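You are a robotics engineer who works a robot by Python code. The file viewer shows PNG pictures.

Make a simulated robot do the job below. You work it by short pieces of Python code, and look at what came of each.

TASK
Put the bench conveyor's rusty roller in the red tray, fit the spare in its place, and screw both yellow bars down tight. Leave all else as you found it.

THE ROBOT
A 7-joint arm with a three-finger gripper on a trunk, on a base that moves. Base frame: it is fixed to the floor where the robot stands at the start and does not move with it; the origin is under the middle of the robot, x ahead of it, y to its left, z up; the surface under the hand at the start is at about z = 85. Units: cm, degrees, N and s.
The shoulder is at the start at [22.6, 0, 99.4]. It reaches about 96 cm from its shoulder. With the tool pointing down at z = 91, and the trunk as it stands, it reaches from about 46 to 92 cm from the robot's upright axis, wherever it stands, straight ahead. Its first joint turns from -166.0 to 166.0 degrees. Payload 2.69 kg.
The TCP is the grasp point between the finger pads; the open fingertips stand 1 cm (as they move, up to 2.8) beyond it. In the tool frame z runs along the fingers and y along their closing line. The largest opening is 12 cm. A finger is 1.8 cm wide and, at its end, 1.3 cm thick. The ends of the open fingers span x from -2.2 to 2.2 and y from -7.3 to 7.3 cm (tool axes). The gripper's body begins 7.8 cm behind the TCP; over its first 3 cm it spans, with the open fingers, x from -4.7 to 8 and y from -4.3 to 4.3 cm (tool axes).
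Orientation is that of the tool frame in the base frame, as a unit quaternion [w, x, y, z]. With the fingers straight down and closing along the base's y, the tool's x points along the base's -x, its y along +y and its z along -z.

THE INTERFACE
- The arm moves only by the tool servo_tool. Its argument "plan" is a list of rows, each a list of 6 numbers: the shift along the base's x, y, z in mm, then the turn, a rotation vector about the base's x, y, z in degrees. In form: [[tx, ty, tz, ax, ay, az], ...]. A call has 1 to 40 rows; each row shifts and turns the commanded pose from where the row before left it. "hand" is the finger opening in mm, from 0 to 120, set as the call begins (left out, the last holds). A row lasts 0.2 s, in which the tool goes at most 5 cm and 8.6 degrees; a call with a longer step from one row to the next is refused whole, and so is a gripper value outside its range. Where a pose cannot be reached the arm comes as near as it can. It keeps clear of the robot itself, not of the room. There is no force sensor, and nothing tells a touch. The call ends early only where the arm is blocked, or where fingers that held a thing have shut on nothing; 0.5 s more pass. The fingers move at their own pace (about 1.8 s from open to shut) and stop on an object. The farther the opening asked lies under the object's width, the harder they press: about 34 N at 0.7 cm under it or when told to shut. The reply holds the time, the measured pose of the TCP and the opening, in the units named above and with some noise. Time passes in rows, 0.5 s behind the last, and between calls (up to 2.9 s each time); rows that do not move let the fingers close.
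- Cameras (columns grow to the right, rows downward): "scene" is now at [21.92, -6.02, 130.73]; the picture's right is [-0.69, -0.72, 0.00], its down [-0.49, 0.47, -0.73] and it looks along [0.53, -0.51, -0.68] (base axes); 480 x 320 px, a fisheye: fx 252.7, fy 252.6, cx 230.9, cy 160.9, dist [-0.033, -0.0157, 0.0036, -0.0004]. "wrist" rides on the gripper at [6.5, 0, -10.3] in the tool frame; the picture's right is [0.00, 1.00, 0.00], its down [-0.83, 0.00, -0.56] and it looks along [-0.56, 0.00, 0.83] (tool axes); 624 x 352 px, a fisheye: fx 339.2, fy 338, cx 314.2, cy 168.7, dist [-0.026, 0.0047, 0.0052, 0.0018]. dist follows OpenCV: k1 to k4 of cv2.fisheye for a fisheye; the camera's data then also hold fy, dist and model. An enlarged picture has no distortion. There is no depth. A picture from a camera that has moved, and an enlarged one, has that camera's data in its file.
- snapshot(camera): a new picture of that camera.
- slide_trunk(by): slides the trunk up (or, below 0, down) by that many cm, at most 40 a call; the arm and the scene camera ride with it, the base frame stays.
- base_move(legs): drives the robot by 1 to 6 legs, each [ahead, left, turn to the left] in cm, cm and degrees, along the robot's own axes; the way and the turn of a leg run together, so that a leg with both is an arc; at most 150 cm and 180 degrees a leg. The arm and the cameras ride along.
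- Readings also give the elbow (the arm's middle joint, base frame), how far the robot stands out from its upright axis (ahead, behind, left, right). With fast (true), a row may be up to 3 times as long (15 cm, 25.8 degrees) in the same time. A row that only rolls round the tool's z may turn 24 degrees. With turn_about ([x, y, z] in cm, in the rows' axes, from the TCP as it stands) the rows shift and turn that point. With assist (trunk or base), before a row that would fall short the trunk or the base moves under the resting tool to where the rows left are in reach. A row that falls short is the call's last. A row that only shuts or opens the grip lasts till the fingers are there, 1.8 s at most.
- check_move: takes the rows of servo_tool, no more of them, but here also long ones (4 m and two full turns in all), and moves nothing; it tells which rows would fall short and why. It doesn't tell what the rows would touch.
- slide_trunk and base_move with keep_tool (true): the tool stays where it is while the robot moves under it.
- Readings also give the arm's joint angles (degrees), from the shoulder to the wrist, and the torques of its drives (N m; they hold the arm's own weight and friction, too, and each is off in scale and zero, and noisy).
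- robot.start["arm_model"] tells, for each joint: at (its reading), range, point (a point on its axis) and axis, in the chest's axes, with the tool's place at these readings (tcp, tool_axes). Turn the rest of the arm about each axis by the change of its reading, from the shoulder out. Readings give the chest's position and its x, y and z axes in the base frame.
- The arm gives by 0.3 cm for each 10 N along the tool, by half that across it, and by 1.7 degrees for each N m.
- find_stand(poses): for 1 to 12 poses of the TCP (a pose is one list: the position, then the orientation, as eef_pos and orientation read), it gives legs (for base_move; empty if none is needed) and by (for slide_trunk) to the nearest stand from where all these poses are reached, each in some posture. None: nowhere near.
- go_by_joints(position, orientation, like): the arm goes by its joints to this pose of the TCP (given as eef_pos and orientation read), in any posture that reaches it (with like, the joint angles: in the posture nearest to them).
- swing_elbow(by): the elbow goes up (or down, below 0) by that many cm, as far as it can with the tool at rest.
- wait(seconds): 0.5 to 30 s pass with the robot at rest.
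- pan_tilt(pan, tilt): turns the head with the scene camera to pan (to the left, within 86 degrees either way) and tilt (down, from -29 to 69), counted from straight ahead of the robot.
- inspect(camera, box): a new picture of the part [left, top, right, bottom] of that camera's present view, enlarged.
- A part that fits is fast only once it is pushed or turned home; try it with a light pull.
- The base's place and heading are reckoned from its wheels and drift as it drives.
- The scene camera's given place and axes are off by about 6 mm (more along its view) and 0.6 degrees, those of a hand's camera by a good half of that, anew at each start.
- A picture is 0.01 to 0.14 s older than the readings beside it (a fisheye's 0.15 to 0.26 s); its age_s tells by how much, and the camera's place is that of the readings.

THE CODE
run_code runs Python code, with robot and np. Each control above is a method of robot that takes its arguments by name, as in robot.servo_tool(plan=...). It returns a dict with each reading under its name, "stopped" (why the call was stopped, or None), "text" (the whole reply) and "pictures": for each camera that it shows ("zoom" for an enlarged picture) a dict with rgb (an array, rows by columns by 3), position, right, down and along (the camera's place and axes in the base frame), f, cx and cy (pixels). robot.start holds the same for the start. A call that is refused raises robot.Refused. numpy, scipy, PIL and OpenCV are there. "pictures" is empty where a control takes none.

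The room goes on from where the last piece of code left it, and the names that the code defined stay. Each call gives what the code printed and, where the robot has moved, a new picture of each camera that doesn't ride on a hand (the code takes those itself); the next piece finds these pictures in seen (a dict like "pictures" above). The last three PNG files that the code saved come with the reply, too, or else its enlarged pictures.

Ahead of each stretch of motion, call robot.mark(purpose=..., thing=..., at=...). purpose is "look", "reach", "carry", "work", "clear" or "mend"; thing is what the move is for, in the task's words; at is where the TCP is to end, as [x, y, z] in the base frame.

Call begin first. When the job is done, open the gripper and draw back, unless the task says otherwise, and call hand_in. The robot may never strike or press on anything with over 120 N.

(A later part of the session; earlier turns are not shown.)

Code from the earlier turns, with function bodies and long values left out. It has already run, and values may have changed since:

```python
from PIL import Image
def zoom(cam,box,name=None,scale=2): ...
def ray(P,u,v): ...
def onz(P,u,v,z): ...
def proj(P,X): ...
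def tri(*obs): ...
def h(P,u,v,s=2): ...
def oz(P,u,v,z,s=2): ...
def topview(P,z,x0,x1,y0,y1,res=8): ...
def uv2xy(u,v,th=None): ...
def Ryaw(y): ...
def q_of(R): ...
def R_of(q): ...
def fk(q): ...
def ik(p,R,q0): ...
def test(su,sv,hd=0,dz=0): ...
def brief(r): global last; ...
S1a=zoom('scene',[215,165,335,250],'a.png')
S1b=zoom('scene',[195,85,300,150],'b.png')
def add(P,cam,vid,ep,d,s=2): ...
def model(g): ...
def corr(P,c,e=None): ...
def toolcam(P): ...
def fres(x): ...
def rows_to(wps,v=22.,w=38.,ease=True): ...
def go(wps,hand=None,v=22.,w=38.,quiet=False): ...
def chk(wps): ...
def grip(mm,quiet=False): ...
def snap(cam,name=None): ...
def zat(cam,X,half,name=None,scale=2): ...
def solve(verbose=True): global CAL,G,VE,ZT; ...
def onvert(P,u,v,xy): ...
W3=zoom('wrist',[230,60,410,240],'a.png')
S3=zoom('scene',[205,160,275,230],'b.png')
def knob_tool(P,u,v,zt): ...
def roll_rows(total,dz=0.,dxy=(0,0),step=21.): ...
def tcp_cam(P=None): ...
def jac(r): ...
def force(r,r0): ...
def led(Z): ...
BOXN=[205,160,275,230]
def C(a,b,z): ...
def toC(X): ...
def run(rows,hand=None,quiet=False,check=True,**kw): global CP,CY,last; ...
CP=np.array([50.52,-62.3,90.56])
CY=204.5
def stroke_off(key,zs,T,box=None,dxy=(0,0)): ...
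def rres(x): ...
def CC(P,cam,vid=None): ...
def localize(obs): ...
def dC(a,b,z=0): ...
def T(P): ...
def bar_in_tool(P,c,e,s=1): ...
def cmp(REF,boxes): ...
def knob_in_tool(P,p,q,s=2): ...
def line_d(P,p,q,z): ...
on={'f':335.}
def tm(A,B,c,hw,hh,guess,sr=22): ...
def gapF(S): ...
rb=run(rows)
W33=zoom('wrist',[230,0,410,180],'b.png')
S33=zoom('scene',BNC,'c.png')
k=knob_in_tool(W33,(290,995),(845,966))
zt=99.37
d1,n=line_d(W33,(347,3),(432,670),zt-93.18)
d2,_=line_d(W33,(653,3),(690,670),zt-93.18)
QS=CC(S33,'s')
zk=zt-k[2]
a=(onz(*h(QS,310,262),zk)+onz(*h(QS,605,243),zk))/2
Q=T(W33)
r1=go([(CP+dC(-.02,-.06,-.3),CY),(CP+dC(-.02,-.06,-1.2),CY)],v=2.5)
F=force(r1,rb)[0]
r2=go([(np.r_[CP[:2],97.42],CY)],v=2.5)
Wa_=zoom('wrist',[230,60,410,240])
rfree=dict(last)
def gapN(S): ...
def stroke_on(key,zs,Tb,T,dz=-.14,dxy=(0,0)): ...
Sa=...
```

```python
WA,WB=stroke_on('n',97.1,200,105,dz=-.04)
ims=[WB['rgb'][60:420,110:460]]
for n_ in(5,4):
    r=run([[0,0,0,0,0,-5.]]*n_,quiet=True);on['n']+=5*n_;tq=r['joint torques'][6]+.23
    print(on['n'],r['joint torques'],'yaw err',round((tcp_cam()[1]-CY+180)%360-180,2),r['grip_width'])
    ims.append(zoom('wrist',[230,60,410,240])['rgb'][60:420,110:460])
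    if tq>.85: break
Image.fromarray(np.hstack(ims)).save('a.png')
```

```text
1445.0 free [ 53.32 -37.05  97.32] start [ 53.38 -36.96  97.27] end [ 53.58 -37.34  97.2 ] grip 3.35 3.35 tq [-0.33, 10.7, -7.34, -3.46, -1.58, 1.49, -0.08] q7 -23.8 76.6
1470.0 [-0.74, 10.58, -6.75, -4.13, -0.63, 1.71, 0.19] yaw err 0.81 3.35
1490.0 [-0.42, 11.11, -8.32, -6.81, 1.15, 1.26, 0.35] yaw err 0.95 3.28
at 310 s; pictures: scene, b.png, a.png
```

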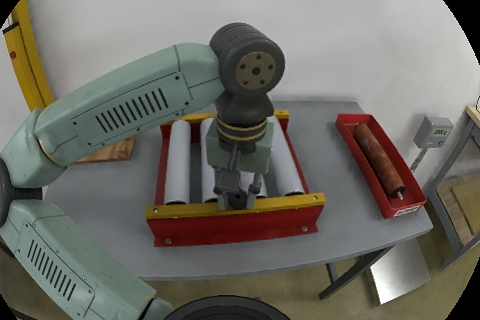

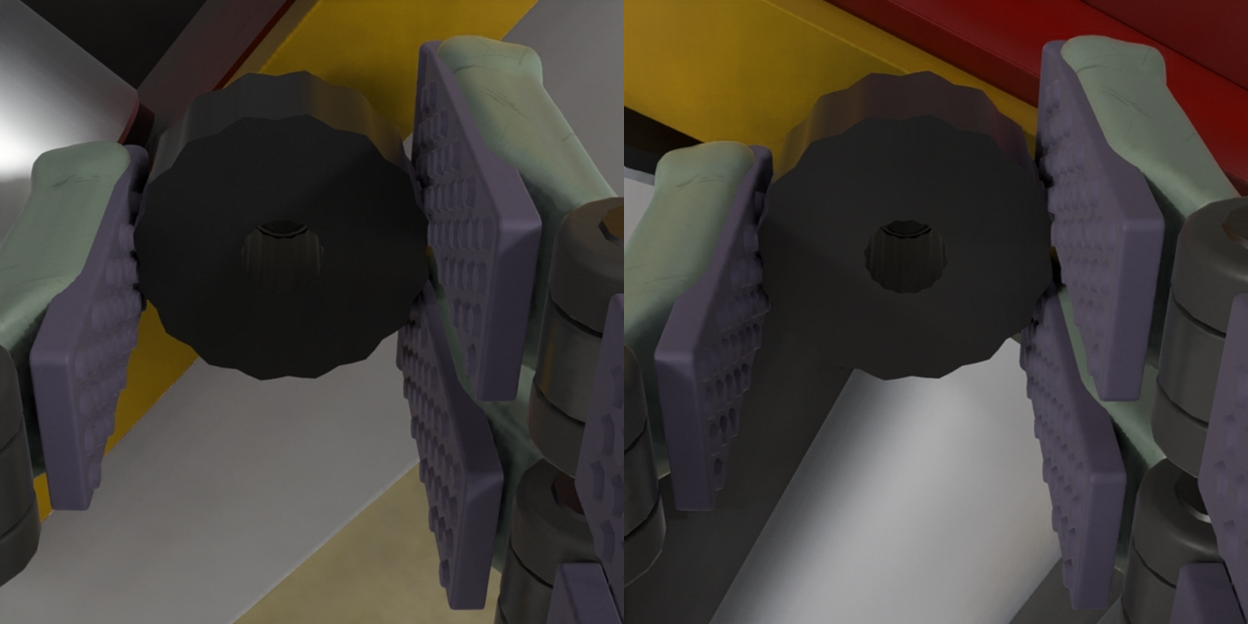

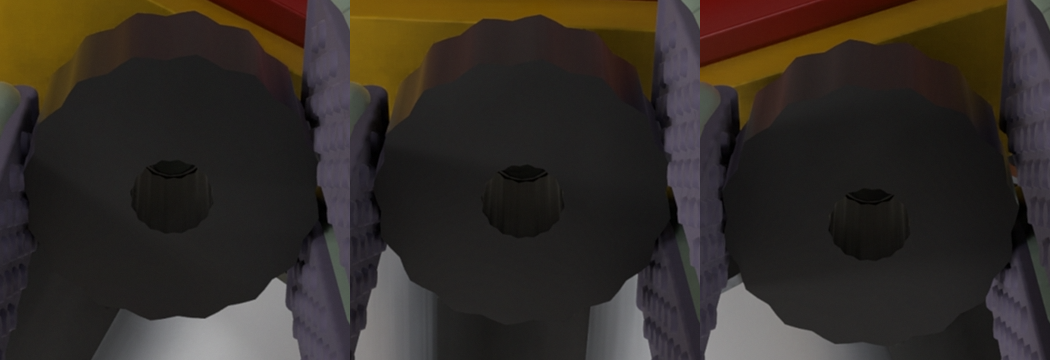

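```python
Sa=zoom('scene',BOXN)
r=run([[0,0,0,0,0,-4.]]*3,quiet=True);on['n']+=12
print(on['n'],r['joint torques'],'yaw err',round((tcp_cam()[1]-CY+180)%360-180,2),r['grip_width'])
ims=ims[-1:]+[zoom('wrist',[230,60,410,240])['rgb'][60:420,110:460]]
Image.fromarray(np.hstack(ims)).save('a.png');Sb=zoom('scene',BOXN);print(gapN(Sa),gapN(Sb))
Image.fromarray(np.hstack([X['rgb'][170:350,140:320] for X in(S3,Sa,Sb)])).resize((1620,540),Image.LANCZOS).save('b.png')
```

```text
1502.0 [-0.35, 11.11, -8.3, -6.38, 0.67, 1.42, 0.56] yaw err 1.48 3.28
(np.float64(0.027), 0.94, 0.89) (np.float64(0.011), 0.92, 0.88)
at 311 s; pictures: scene, a.png, b.png
```

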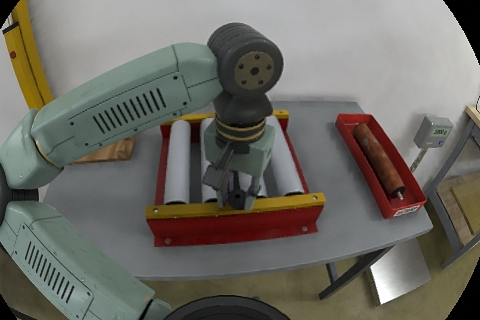

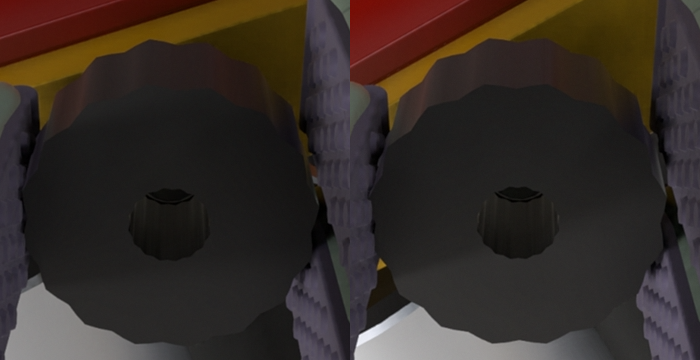

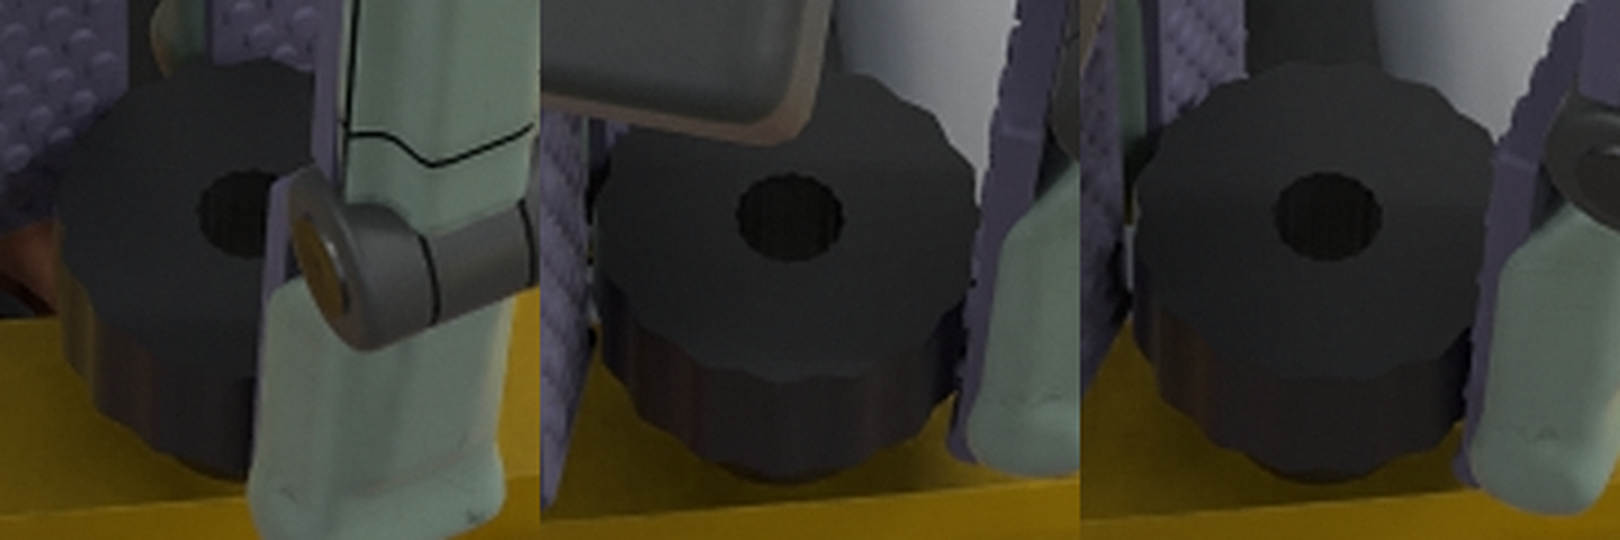

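```python
END=C(-17,-14,108)
robot.mark(purpose='clear',thing="near yellow bar's knob",at=END.tolist())
r=grip(52,quiet=True)
r=go([(np.r_[CP[:2],102],CY+3),(END,-15)],hand=120,v=13)
r=robot.wait(seconds=.5)
WE=snap('wrist','a.png');SE=snap('scene','b.png');SEz=zoom('scene',[190,90,440,250],'c.png')
```

```text
t 314.1 pos [46.56, -49.61, 108.1] yaw/tilts [-14.7    0.1    0.13] grip 11.97 stopped None
   q [-37.2, 120.2, 50.0, 117.2, 43.2, 105.4, 82.3] tq [-0.23, 9.23, -6.95, -6.04, 0.13, -0.06, -0.18] elbow [57.38, -17.47, 119.72] chest [18.96, -23.83, 99.58] base [6.94, -20.78, -14.4]
   cmd [ 46.63 -49.9  108.  ] -15.0 err [-0.07  0.29  0.1 ] cam-tcp [ 46.39 -49.71 108.13] -14.46 [-0.19  0.04]
at 315 s; pictures: scene, a.png, b.png, c.png
```

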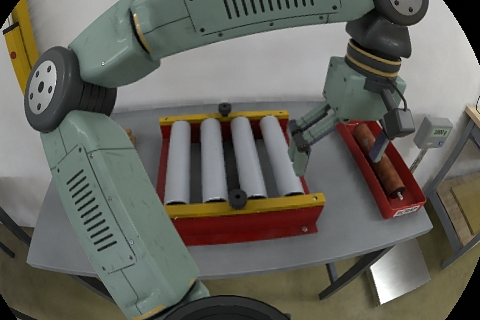

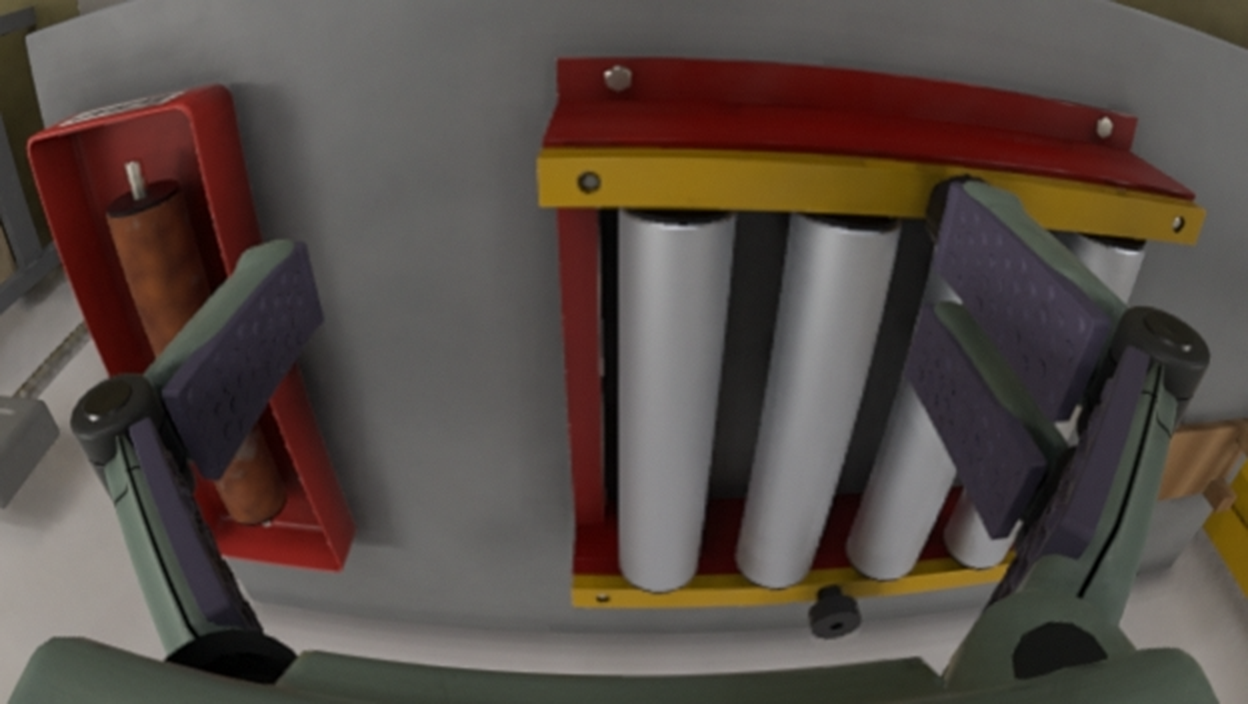

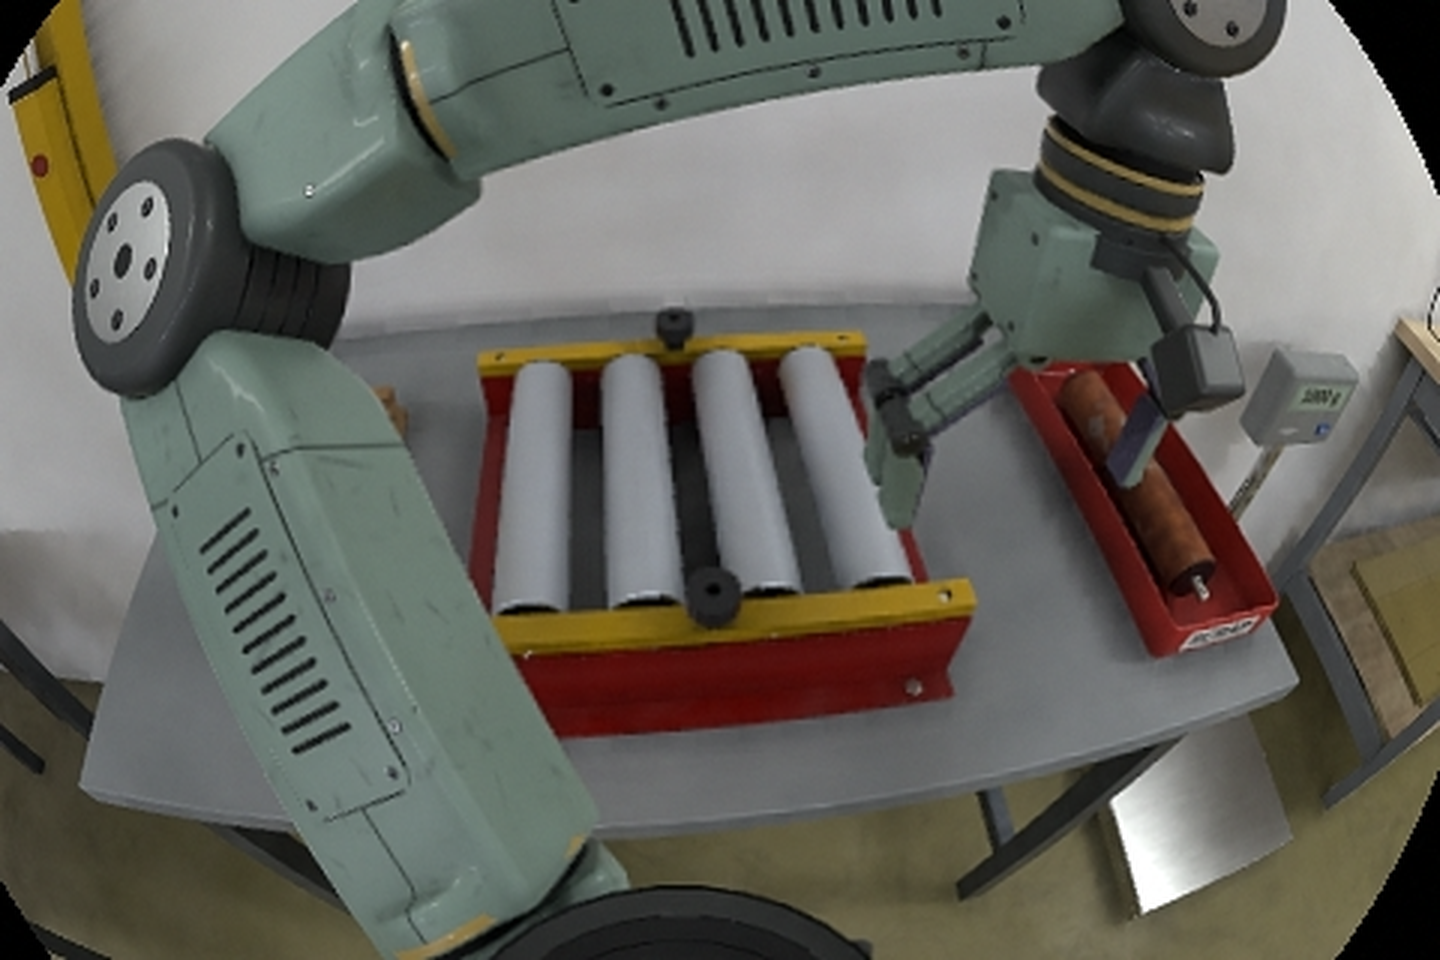

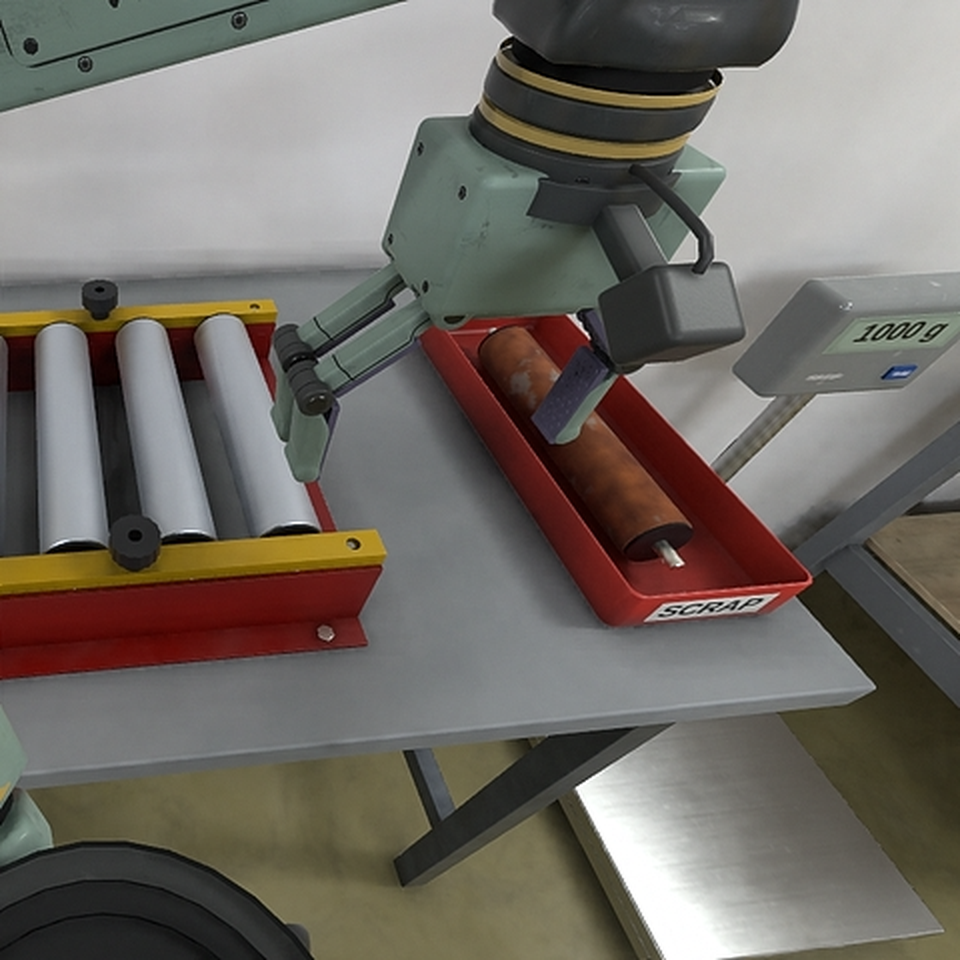

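```python
A=zoom('scene',[215,165,335,250]);B=zoom('scene',[195,85,300,150])
Image.fromarray(np.vstack([np.hstack([S1b['rgb'][120:360],B['rgb'][120:360]]),np.hstack([S1a['rgb'][100:380],A['rgb'][100:380]])])).resize((1728,936),Image.LANCZOS).save('a.png')
print('near knob',tm(S1a,A,(84,181),16,16,(84,181),6),'bolt',tm(S1a,A,(341,311),18,18,(341,311),6))
print('far knob',tm(S1b,B,(134,196),14,10,(134,196),6),'roller',tm(S1b,B,(203,250),30,12,(203,250),6))
```

```text
near knob (array([0.645004  , 1.09510613]), 0.9717148542404175) bolt (array([0.25215569, 1.02678958]), 0.9752100110054016)
far knob (array([1.08078036, 1.35982326]), 0.972152829170227) roller (array([1.03521461, 1.21228704]), 0.9822805523872375)
at 315 s; pictures: a.png
```

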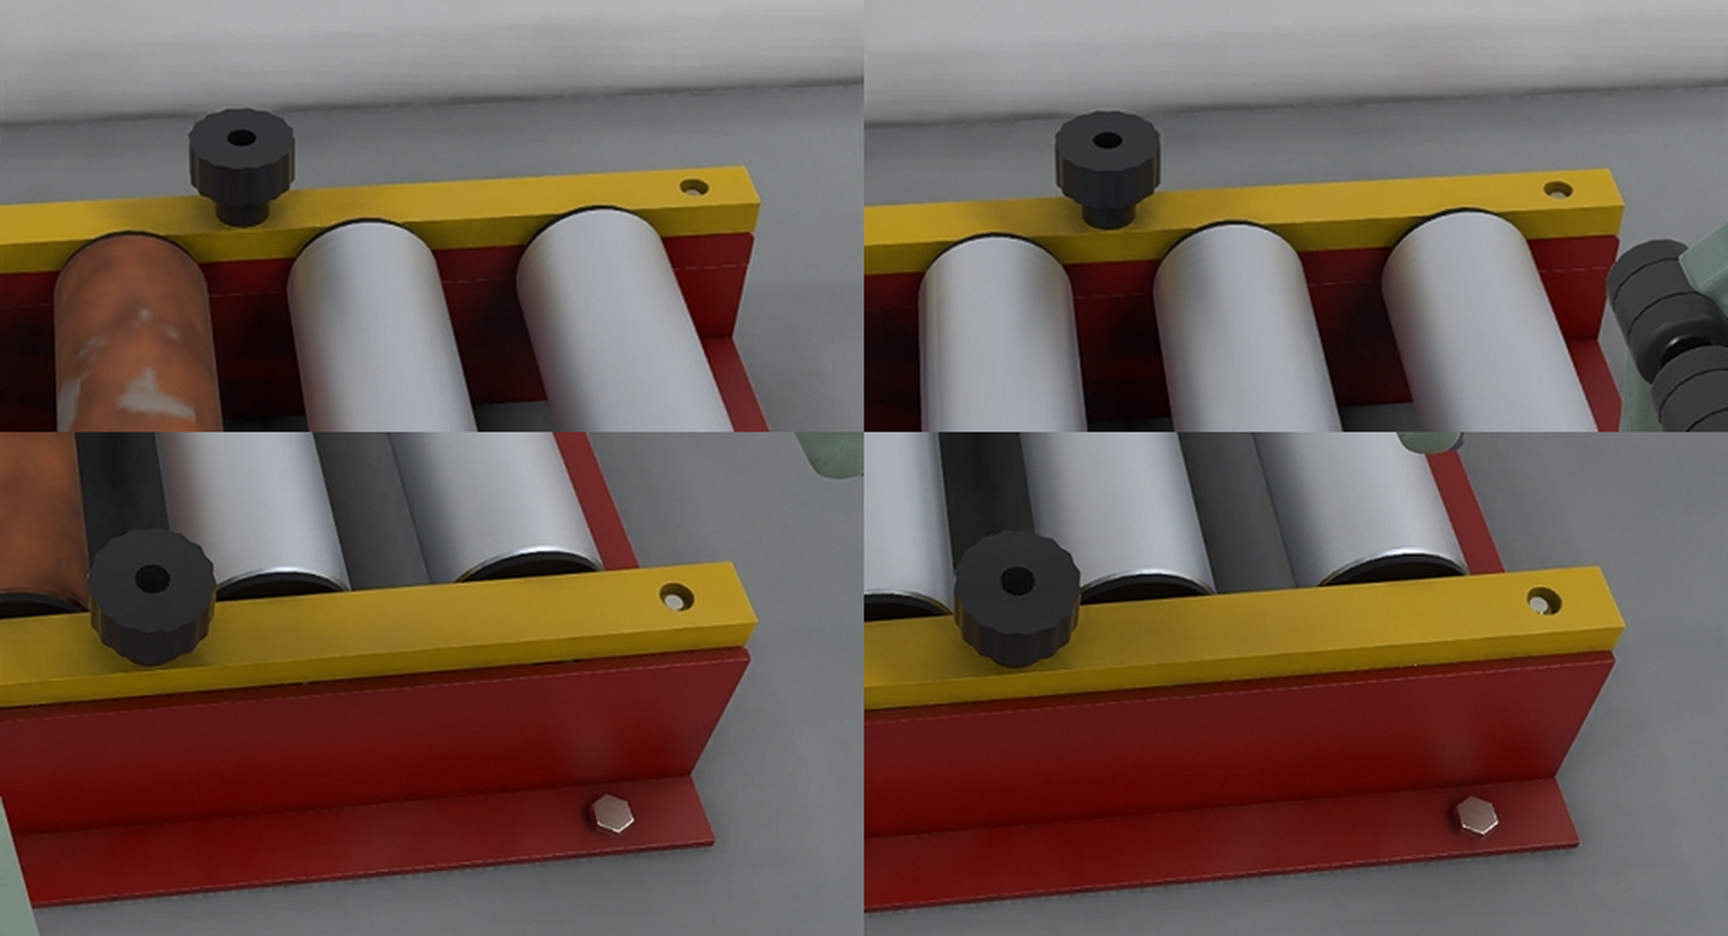

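Request:
hand_in()

```text
Handed in.
```

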